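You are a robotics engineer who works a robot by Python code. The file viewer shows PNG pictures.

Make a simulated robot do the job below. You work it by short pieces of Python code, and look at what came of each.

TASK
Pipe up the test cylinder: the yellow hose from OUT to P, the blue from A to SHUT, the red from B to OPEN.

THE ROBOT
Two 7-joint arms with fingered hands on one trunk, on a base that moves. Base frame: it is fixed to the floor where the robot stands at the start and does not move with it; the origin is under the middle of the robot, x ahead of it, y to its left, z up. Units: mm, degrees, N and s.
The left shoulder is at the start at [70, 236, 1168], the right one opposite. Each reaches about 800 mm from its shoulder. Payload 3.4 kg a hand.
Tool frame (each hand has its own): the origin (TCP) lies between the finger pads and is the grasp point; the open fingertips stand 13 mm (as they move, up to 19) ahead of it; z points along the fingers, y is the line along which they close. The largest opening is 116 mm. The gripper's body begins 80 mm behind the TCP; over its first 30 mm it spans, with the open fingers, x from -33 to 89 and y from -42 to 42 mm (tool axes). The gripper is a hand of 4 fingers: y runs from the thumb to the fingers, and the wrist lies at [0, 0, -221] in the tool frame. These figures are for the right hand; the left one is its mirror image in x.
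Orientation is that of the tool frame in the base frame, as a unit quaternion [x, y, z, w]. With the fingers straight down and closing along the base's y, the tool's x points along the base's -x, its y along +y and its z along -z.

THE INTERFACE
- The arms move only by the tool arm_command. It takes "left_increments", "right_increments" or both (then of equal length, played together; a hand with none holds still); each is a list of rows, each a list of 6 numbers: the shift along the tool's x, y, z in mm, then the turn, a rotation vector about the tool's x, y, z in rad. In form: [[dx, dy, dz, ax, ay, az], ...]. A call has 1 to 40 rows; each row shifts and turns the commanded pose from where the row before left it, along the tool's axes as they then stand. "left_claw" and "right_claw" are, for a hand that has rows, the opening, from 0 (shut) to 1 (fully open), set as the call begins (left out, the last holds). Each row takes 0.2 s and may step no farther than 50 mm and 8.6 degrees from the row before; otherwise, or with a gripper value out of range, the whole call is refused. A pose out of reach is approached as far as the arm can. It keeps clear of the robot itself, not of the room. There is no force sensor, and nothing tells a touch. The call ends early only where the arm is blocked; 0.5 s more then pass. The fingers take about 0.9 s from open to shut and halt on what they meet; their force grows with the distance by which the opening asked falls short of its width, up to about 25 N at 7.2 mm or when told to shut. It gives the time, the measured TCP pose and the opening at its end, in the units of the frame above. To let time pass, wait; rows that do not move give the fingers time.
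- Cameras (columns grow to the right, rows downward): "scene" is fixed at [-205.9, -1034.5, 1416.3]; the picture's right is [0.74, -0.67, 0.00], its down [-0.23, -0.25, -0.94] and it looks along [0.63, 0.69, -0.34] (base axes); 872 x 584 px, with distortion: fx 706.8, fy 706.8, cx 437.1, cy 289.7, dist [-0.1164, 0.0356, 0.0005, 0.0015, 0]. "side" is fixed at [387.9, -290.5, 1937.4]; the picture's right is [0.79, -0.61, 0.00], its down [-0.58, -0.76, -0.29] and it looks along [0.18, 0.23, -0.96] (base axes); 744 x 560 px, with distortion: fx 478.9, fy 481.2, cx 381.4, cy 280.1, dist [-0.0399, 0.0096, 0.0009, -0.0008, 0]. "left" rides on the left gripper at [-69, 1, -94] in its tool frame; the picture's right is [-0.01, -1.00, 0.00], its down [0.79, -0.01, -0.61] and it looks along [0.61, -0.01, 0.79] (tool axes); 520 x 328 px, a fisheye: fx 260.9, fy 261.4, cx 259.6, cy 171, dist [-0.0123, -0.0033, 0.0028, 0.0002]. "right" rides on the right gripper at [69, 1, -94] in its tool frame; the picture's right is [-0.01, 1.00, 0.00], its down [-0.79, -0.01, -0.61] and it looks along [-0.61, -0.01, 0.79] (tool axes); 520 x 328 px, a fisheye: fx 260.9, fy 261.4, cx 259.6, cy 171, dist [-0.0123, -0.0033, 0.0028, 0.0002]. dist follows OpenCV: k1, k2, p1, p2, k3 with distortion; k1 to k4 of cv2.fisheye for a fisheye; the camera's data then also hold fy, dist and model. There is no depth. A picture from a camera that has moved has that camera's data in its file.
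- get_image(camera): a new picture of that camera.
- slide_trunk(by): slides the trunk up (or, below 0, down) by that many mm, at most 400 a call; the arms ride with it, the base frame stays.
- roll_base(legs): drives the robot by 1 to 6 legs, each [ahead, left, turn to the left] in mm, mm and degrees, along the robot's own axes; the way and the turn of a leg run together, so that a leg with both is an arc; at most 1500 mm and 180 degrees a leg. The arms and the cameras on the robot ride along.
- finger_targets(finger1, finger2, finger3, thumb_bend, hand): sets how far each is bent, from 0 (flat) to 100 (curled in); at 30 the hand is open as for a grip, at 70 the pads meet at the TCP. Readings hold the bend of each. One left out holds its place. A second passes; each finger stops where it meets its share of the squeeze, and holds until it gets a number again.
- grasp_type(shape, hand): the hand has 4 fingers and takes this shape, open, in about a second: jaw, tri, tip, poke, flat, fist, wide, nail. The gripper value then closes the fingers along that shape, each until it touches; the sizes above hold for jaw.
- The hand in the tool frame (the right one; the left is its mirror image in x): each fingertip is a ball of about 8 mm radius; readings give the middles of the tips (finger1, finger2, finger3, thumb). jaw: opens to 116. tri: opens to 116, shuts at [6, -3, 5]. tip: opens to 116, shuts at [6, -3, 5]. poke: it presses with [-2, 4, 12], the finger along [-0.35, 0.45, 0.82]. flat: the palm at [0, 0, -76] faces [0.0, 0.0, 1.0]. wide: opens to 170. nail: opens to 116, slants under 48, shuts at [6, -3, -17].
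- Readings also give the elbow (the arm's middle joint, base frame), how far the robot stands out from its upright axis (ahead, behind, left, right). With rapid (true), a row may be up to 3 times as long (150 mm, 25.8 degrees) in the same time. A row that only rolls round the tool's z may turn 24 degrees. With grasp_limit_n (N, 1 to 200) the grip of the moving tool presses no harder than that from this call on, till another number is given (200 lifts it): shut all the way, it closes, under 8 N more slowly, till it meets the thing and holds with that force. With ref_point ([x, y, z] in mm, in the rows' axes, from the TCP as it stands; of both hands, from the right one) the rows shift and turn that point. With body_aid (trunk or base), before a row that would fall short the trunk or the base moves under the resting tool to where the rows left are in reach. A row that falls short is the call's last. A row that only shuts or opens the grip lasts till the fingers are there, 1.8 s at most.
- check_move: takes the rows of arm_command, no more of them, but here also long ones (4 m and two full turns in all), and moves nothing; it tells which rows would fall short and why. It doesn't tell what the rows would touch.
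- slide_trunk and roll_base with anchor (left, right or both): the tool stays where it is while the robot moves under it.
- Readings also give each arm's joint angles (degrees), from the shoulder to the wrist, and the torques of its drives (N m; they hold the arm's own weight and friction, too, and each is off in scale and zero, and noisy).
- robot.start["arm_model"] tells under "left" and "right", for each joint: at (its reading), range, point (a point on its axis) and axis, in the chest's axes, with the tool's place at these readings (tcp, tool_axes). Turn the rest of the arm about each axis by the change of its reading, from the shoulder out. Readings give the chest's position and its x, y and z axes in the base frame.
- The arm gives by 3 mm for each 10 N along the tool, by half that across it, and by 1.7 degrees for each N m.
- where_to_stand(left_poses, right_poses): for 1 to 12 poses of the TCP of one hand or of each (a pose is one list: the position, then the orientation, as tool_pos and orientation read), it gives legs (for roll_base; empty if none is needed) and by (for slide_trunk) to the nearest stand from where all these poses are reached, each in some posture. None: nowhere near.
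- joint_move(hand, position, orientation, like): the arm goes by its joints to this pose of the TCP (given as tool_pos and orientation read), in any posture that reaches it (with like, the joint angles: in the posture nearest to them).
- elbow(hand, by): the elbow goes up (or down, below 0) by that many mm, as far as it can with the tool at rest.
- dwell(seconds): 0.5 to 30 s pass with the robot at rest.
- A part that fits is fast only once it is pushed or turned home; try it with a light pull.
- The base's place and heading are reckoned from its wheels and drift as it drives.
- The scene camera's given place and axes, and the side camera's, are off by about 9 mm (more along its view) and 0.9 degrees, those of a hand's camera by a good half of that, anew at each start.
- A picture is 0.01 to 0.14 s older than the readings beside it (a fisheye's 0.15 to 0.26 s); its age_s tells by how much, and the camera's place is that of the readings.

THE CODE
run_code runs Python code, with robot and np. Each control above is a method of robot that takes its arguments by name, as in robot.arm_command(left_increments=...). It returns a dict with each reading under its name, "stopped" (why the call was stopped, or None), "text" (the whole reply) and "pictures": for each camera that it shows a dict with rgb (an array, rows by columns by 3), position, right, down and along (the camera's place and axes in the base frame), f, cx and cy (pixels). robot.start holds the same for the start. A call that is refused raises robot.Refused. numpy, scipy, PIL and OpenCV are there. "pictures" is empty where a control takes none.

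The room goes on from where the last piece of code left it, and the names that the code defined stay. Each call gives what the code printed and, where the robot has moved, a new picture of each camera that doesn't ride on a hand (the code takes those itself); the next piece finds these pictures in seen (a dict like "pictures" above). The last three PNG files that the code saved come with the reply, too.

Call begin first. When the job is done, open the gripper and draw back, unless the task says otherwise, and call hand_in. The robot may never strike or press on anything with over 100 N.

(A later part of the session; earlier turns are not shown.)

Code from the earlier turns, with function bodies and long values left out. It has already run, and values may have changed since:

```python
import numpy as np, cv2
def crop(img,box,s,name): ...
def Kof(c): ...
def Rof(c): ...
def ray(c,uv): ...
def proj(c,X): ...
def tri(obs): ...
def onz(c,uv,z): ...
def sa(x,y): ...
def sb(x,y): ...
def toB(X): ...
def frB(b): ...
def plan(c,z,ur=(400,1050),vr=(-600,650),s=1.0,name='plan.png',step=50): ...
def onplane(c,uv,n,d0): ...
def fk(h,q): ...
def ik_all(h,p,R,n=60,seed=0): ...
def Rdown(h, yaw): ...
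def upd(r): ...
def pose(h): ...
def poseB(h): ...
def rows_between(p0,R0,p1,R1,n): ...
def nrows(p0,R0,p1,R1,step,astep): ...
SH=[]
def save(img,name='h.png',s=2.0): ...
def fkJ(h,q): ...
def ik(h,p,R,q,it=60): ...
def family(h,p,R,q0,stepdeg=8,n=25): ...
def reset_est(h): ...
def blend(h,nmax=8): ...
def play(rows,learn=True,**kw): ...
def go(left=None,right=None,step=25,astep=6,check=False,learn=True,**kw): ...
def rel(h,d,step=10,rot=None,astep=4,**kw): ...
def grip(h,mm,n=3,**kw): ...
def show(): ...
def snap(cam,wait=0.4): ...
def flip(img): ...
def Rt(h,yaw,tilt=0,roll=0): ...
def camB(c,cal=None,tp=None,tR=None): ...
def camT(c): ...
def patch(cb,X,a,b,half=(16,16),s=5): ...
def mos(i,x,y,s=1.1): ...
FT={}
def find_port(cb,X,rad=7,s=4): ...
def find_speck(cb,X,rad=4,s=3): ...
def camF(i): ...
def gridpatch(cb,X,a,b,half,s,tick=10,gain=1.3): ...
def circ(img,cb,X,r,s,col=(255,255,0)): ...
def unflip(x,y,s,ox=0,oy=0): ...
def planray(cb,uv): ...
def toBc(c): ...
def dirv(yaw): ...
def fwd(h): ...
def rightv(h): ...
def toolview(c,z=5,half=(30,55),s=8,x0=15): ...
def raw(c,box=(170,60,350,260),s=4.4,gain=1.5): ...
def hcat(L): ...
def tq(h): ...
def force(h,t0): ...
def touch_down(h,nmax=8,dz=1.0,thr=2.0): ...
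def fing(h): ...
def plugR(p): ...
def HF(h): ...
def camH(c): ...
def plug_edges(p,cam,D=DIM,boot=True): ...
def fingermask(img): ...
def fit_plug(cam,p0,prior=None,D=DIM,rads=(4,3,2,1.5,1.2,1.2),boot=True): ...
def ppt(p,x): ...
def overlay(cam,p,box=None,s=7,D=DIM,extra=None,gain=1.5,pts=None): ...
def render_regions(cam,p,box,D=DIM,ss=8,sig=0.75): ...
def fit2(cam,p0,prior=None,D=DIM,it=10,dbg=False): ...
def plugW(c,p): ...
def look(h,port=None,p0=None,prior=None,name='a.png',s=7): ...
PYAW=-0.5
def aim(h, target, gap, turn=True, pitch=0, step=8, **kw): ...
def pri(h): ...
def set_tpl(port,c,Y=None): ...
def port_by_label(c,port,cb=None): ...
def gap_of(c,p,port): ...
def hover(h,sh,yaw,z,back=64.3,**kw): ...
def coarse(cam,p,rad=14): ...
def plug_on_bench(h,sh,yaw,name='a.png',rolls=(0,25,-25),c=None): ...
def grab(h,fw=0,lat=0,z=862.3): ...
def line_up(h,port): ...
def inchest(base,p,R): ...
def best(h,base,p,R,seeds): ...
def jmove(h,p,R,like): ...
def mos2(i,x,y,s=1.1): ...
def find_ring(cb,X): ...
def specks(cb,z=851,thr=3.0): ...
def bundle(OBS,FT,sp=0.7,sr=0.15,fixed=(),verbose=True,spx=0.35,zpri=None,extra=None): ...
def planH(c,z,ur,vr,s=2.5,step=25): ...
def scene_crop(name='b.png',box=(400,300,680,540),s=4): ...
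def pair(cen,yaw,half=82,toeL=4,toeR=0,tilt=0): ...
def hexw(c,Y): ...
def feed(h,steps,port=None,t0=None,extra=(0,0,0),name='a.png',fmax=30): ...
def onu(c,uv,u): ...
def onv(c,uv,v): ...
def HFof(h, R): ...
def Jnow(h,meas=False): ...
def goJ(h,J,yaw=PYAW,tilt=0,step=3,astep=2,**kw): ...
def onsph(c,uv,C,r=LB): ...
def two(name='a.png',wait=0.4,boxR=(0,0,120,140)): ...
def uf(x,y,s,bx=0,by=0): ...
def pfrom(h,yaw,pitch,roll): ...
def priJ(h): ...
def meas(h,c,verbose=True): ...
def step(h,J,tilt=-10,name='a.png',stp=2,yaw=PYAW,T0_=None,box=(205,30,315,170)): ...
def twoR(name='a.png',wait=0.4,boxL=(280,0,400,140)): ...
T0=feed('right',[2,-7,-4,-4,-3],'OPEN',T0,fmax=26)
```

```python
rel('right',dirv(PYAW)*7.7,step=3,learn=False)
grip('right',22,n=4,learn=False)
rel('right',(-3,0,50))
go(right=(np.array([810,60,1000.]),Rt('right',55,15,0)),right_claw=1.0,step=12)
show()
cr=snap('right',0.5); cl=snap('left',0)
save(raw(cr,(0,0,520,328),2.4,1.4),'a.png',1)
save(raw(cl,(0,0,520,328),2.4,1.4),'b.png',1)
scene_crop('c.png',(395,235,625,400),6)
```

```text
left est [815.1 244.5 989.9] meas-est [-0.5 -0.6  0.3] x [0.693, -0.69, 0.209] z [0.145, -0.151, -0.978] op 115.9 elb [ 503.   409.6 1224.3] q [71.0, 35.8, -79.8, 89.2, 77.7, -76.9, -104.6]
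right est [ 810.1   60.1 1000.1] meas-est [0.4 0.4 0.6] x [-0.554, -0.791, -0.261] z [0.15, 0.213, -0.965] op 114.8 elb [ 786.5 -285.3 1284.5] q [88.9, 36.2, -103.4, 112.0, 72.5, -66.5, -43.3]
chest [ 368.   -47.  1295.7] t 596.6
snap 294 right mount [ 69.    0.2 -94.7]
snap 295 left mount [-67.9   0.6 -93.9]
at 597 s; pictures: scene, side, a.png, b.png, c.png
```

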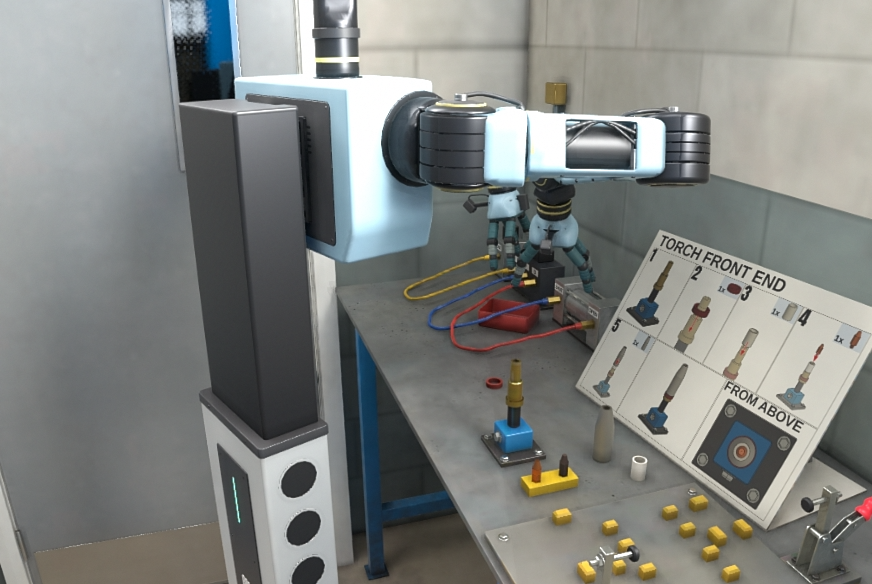

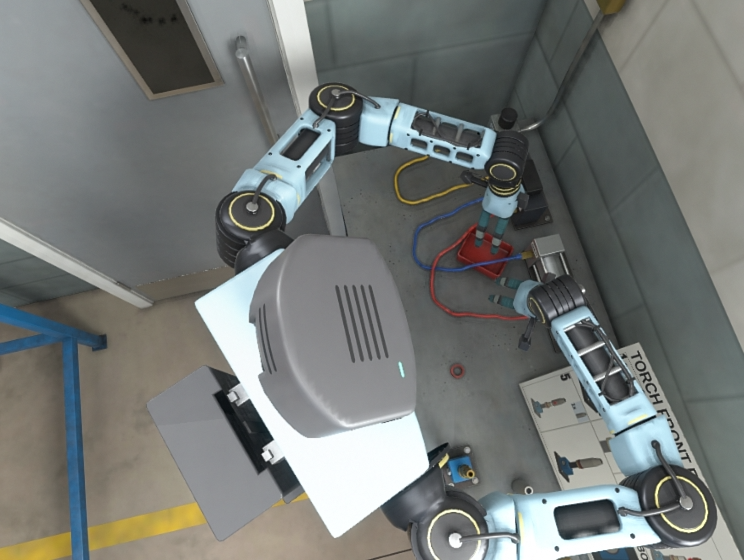

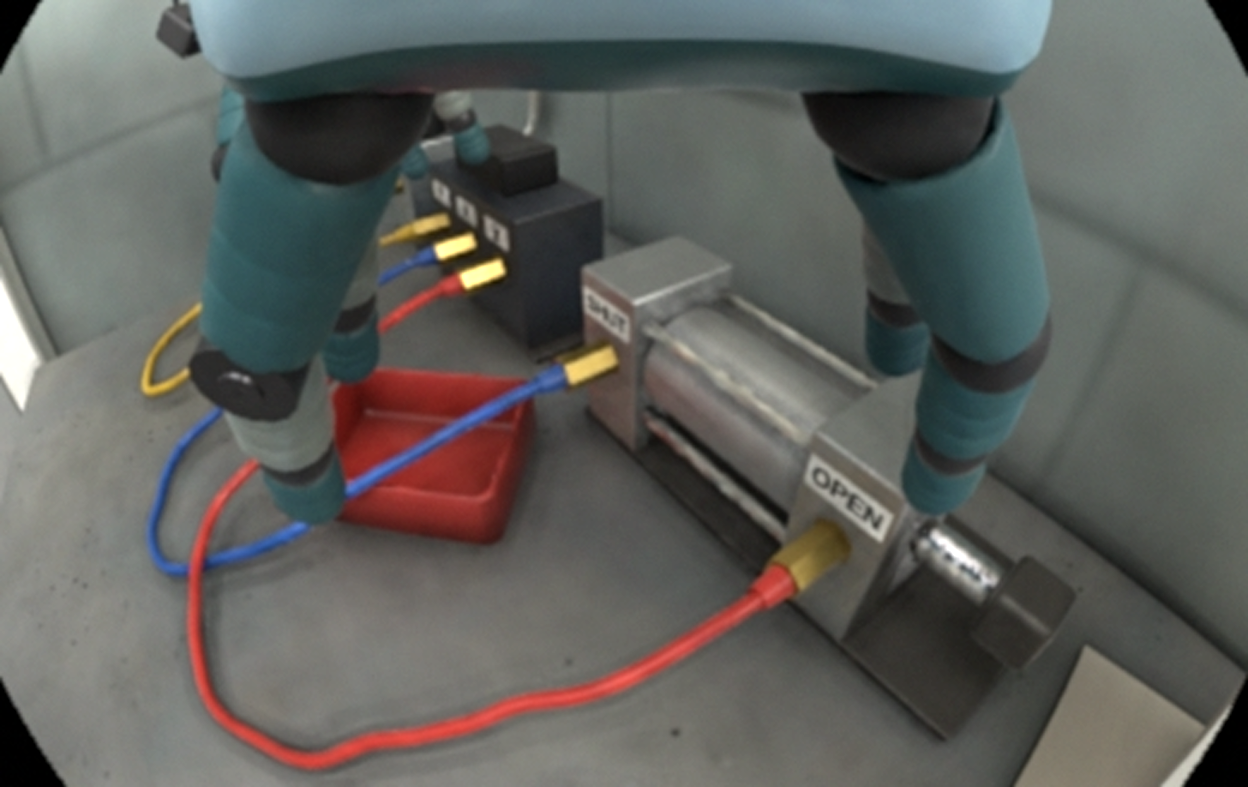

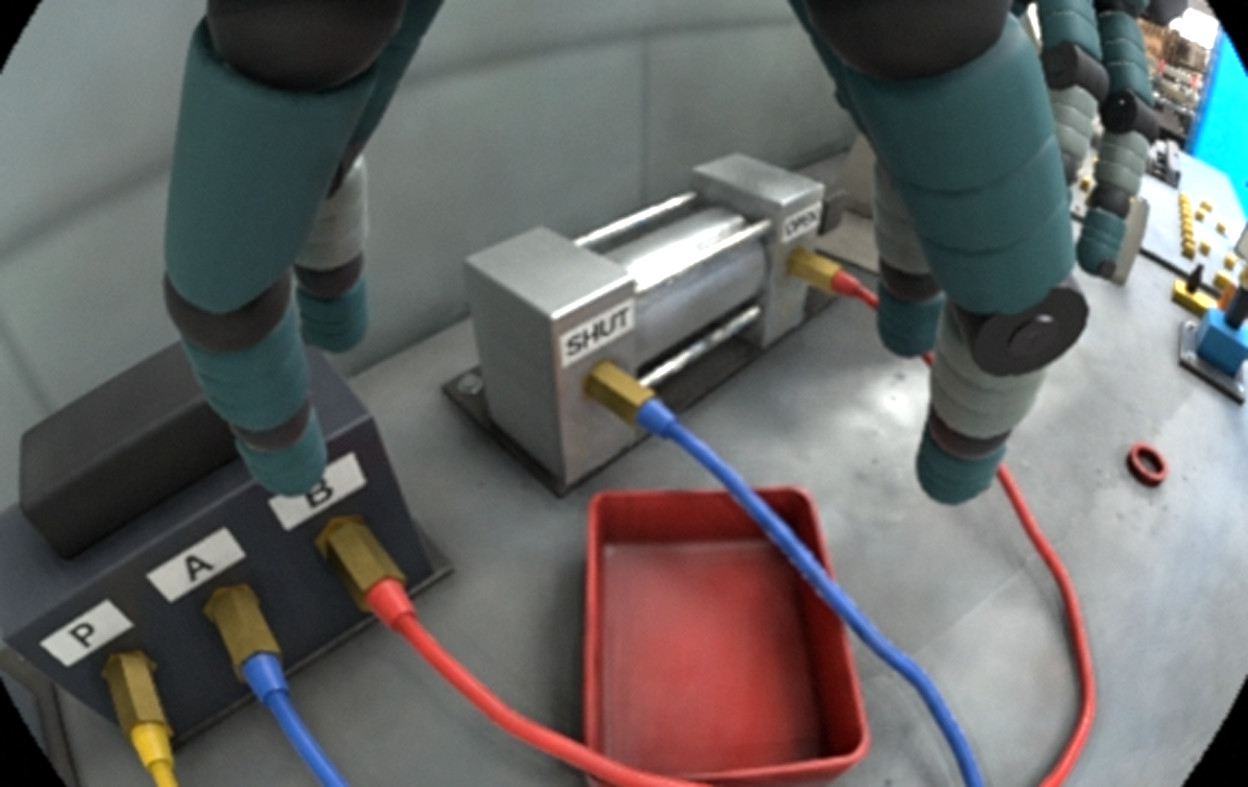

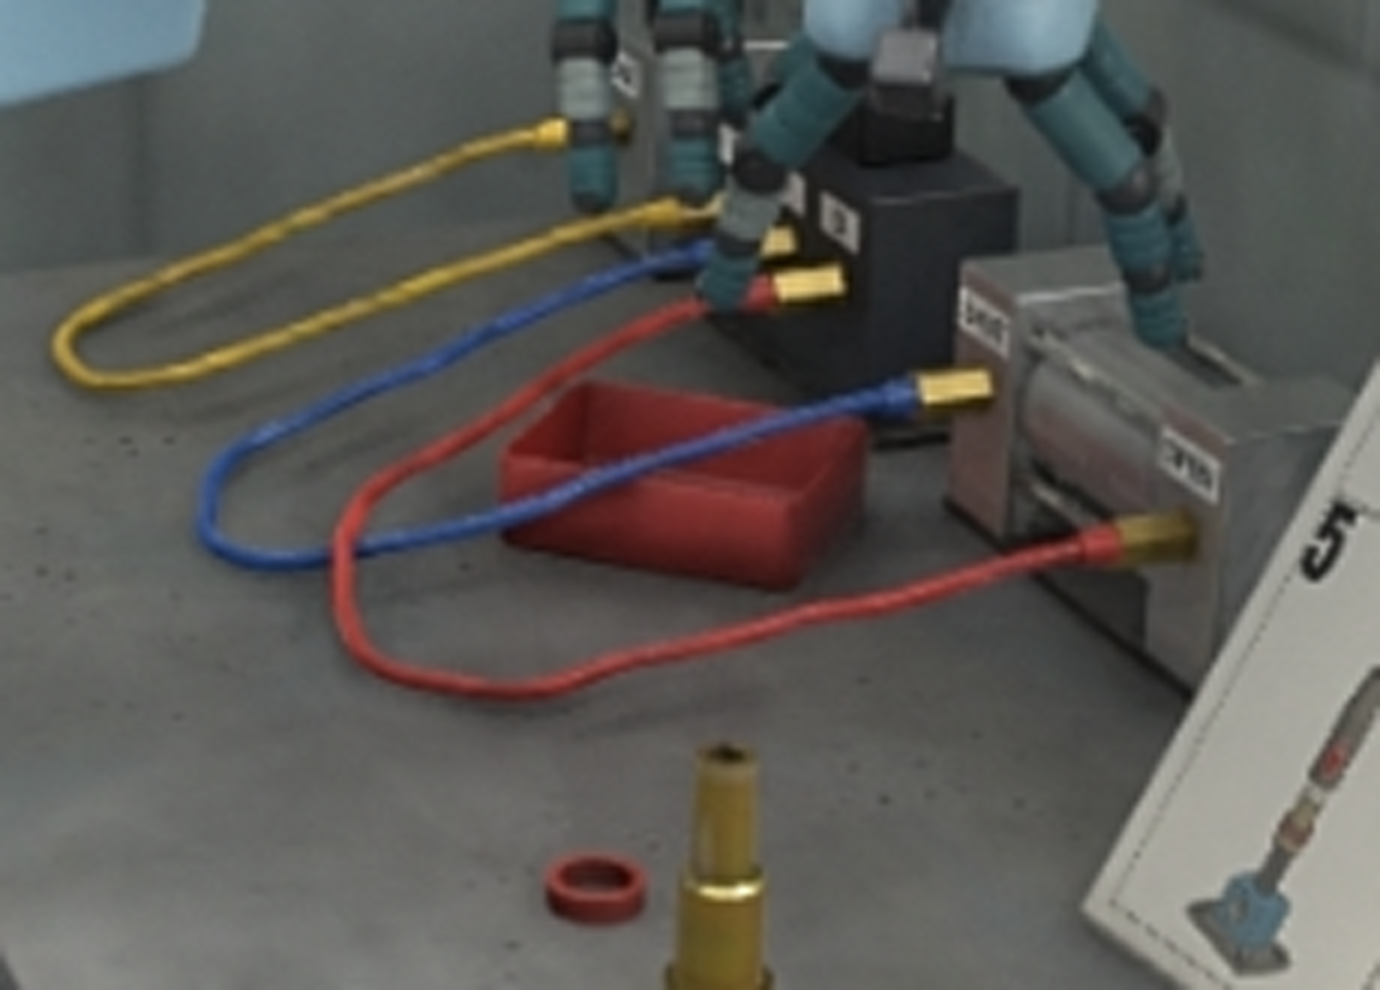

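```python
go(right=(np.array([735,10,1060.]),Rt('right',15,0,0)),left=(np.array([770,290,1065.]),Rt('left',5,0,0)),step=15,left_claw=1.0,right_claw=1.0)
show()
r=robot.dwell(seconds=3); upd(r)
cr=snap('right',0.3); cl=snap('left',0); sc=robot.get_image(camera='scene')['pictures']['scene']
s0=robot.start['pictures']['scene']['rgb']; s1=sc['rgb']
box=(335,225,872,584)
a=np.vstack([s0[box[1]:box[3],box[0]:box[2]],s1[box[1]:box[3],box[0]:box[2]]])
save(a,'a.png',1.8)
save(raw(cl,(0,0,520,328),2.4,1.4),'b.png',1)
def ringpos(img,c,x0,y0):
    sub=img[y0-14:y0+14,x0-16:x0+16].astype(float); m=(sub[...,0]-sub[...,1]>35)
    yy,xx=np.nonzero(m); return np.array([xx.mean()+x0-16,yy.mean()+y0-14])
p0=ringpos(s0,None,486,379); p1=ringpos(s1,None,494,383)
print(p0,p1)
S=robot.start['pictures']['scene']
print('ring shift mm',np.linalg.norm(onz(S,p0,856)-onz(S,p1,856)))
```

```text
left est [ 770.1  289.9 1065. ] meas-est [ 0.4 -0.5  0.4] x [0.996, 0.087, 0.0] z [0.0, 0.0, -1.0] op 115.9 elb [ 496.8  421.2 1247. ] q [77.8, 39.8, -74.5, 94.9, 81.0, -98.1, -53.3]
right est [ 735.1   10.  1060. ] meas-est [ 0.5 -0.2 -0.3] x [-0.966, -0.26, -0.006] z [0.005, 0.004, -1.0] op 114.8 elb [ 783.6 -291.2 1301.9] q [93.9, 37.8, -95.2, 122.6, 90.5, -85.8, 1.1]
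chest [ 368.3  -47.1 1289.9] t 599.0
snap 297 right mount [ 68.9   0.9 -94.9]
snap 298 left mount [-68.9   0.4 -94.4]
[486.2 378. ] [494.  382.3]
ring shift mm 20.791435444418827
at 602 s; pictures: scene, side, a.png, b.png
```

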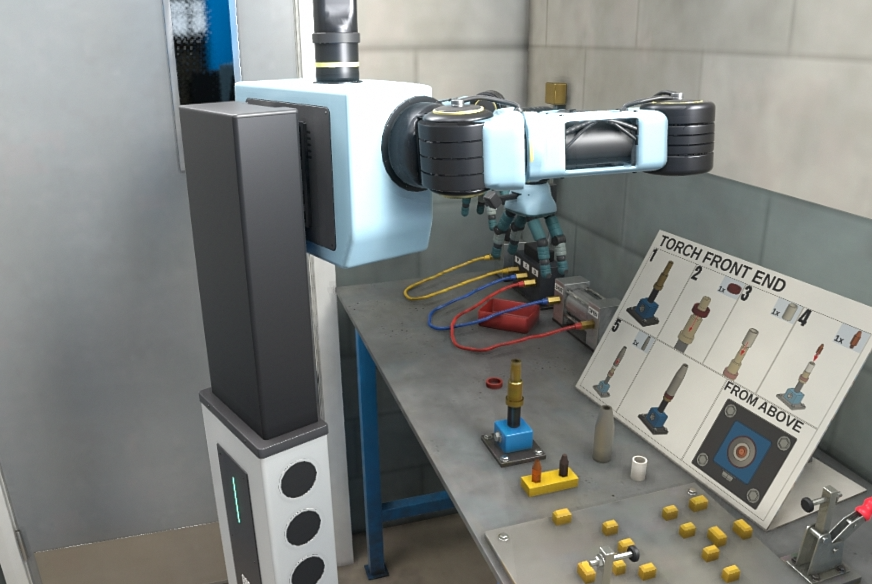

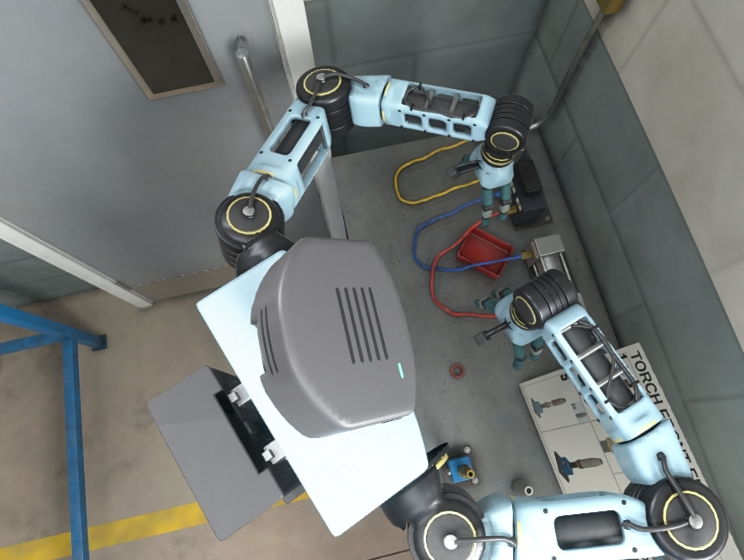

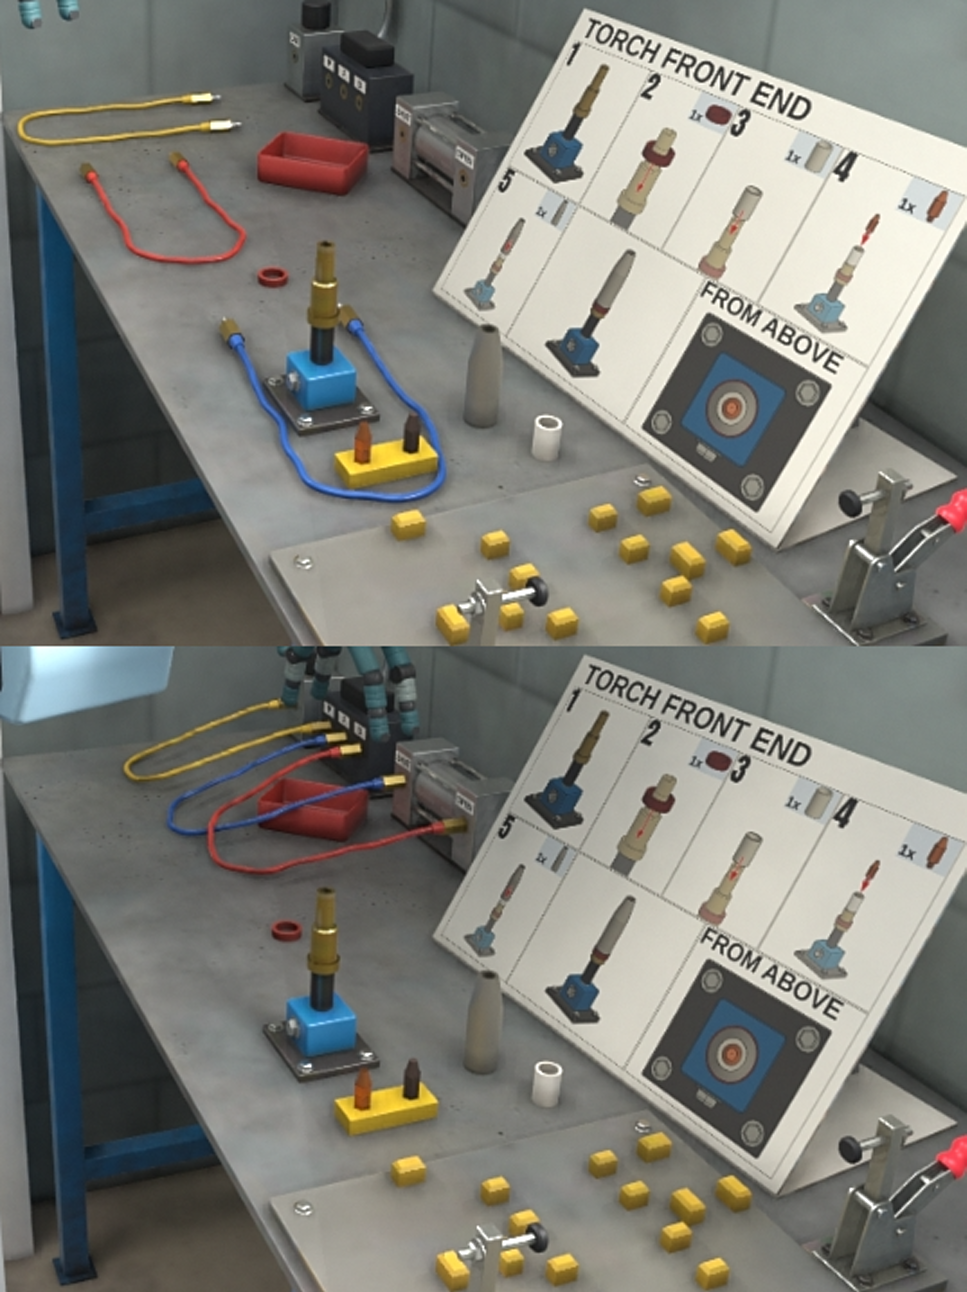

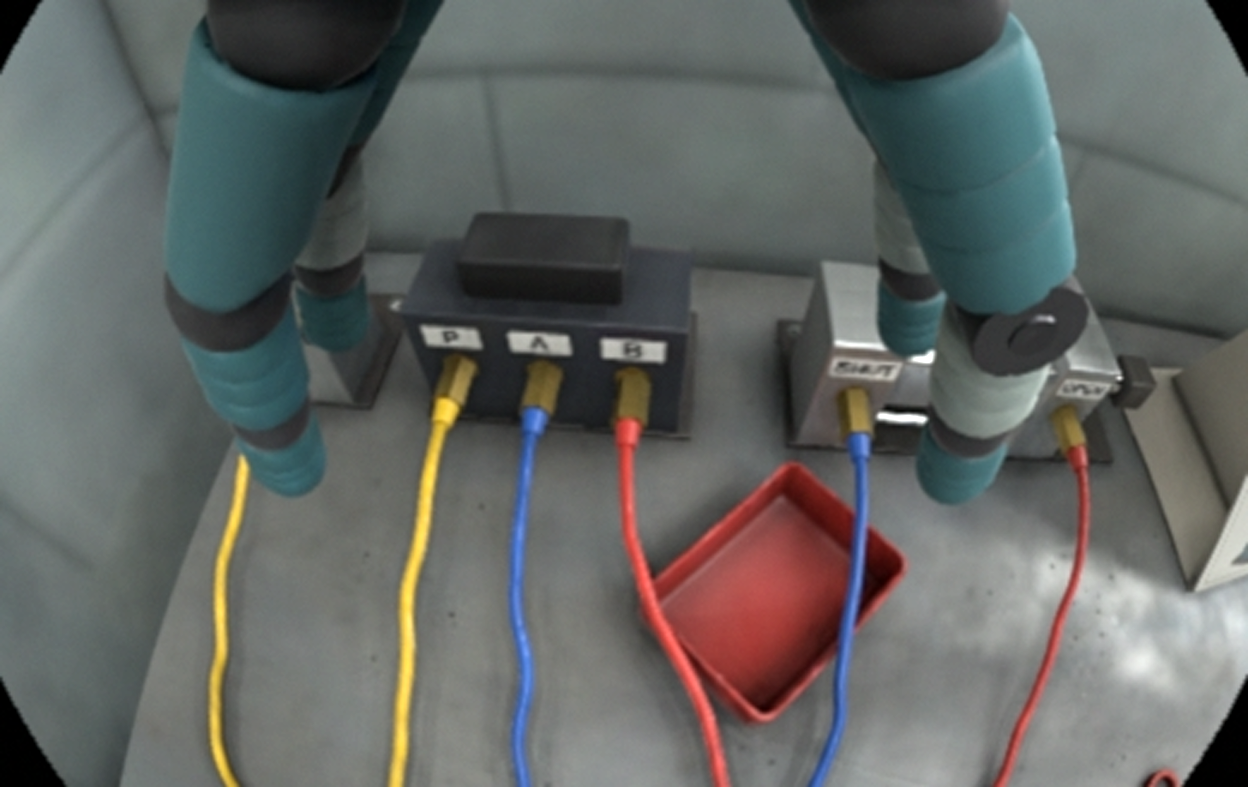

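```python
go(left=(np.array([765,285,1075.]),Rt('left',35,0,0)),step=15)
show()
cl=snap('left',0.5)
save(raw(cl,(0,0,520,328),2.4,1.4),'a.png',1)
```

```text
left est [ 765.   285.  1075.1] meas-est [0.2 0.2 1. ] x [0.818, 0.575, 0.003] z [-0.001, 0.006, -1.0] op 115.9 elb [ 494.3  422.3 1251.3] q [77.8, 39.9, -73.4, 96.6, 81.3, -99.8, -21.8]
right est [ 735.1    9.9 1059.9] meas-est [ 0.4 -0.2 -0.3] x [-0.965, -0.261, -0.008] z [0.007, 0.005, -1.0] op 114.8 elb [ 788.7 -290.  1301.5] q [93.7, 37.7, -95.5, 122.5, 90.2, -85.6, 1.1]
chest [ 368.9  -47.1 1292.3] t 603.8
snap 299 left mount [-68.7   0.7 -94.7]
at 604 s; pictures: scene, side, a.png
```

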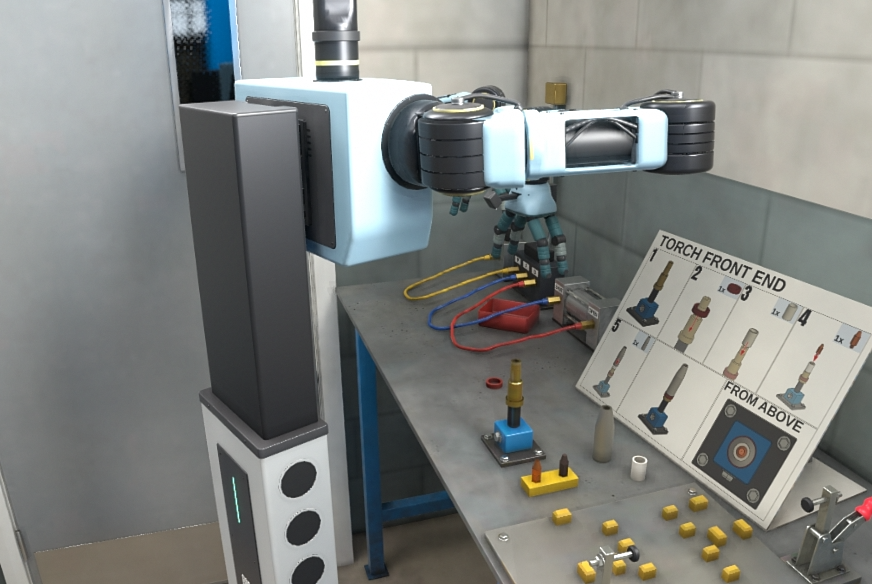

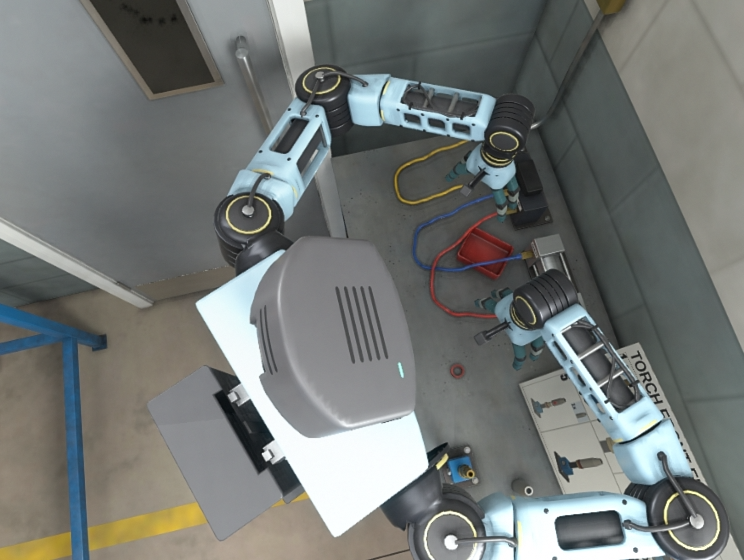

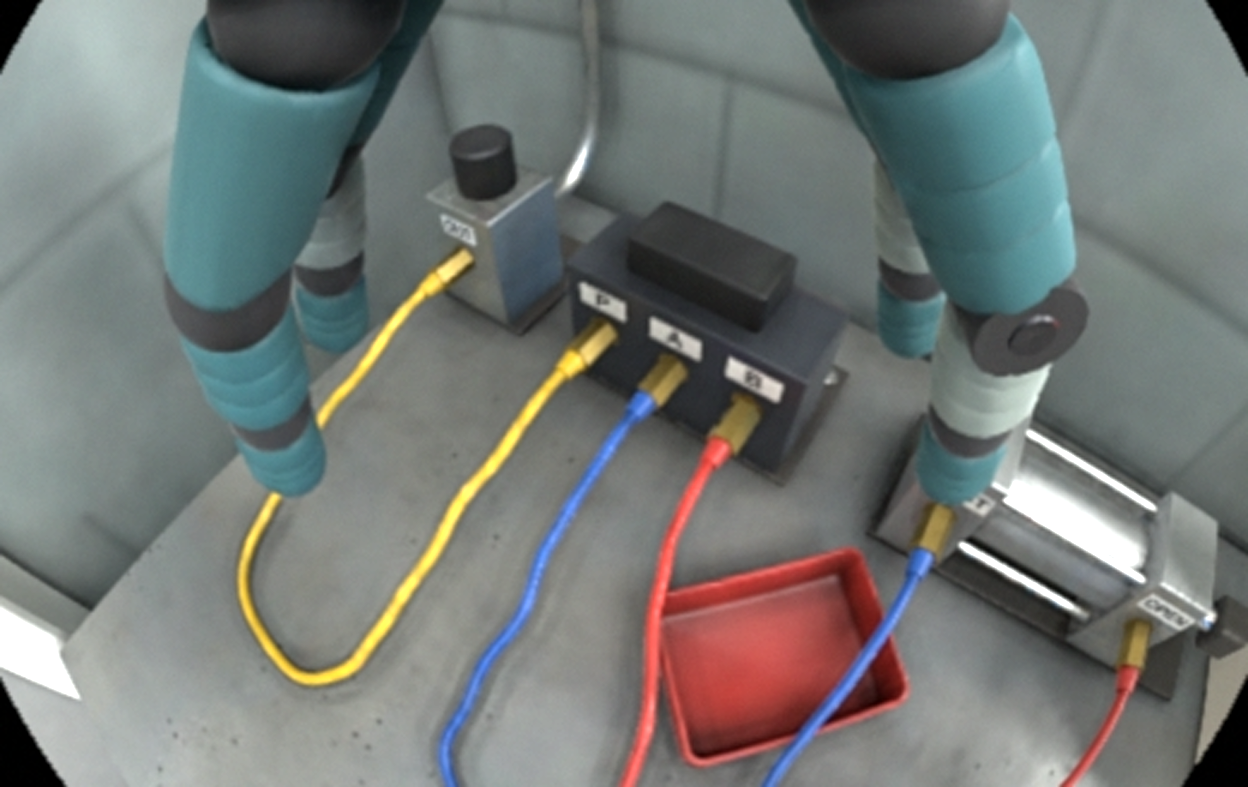

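Request:
hand_in()

```text
Handed in.
```

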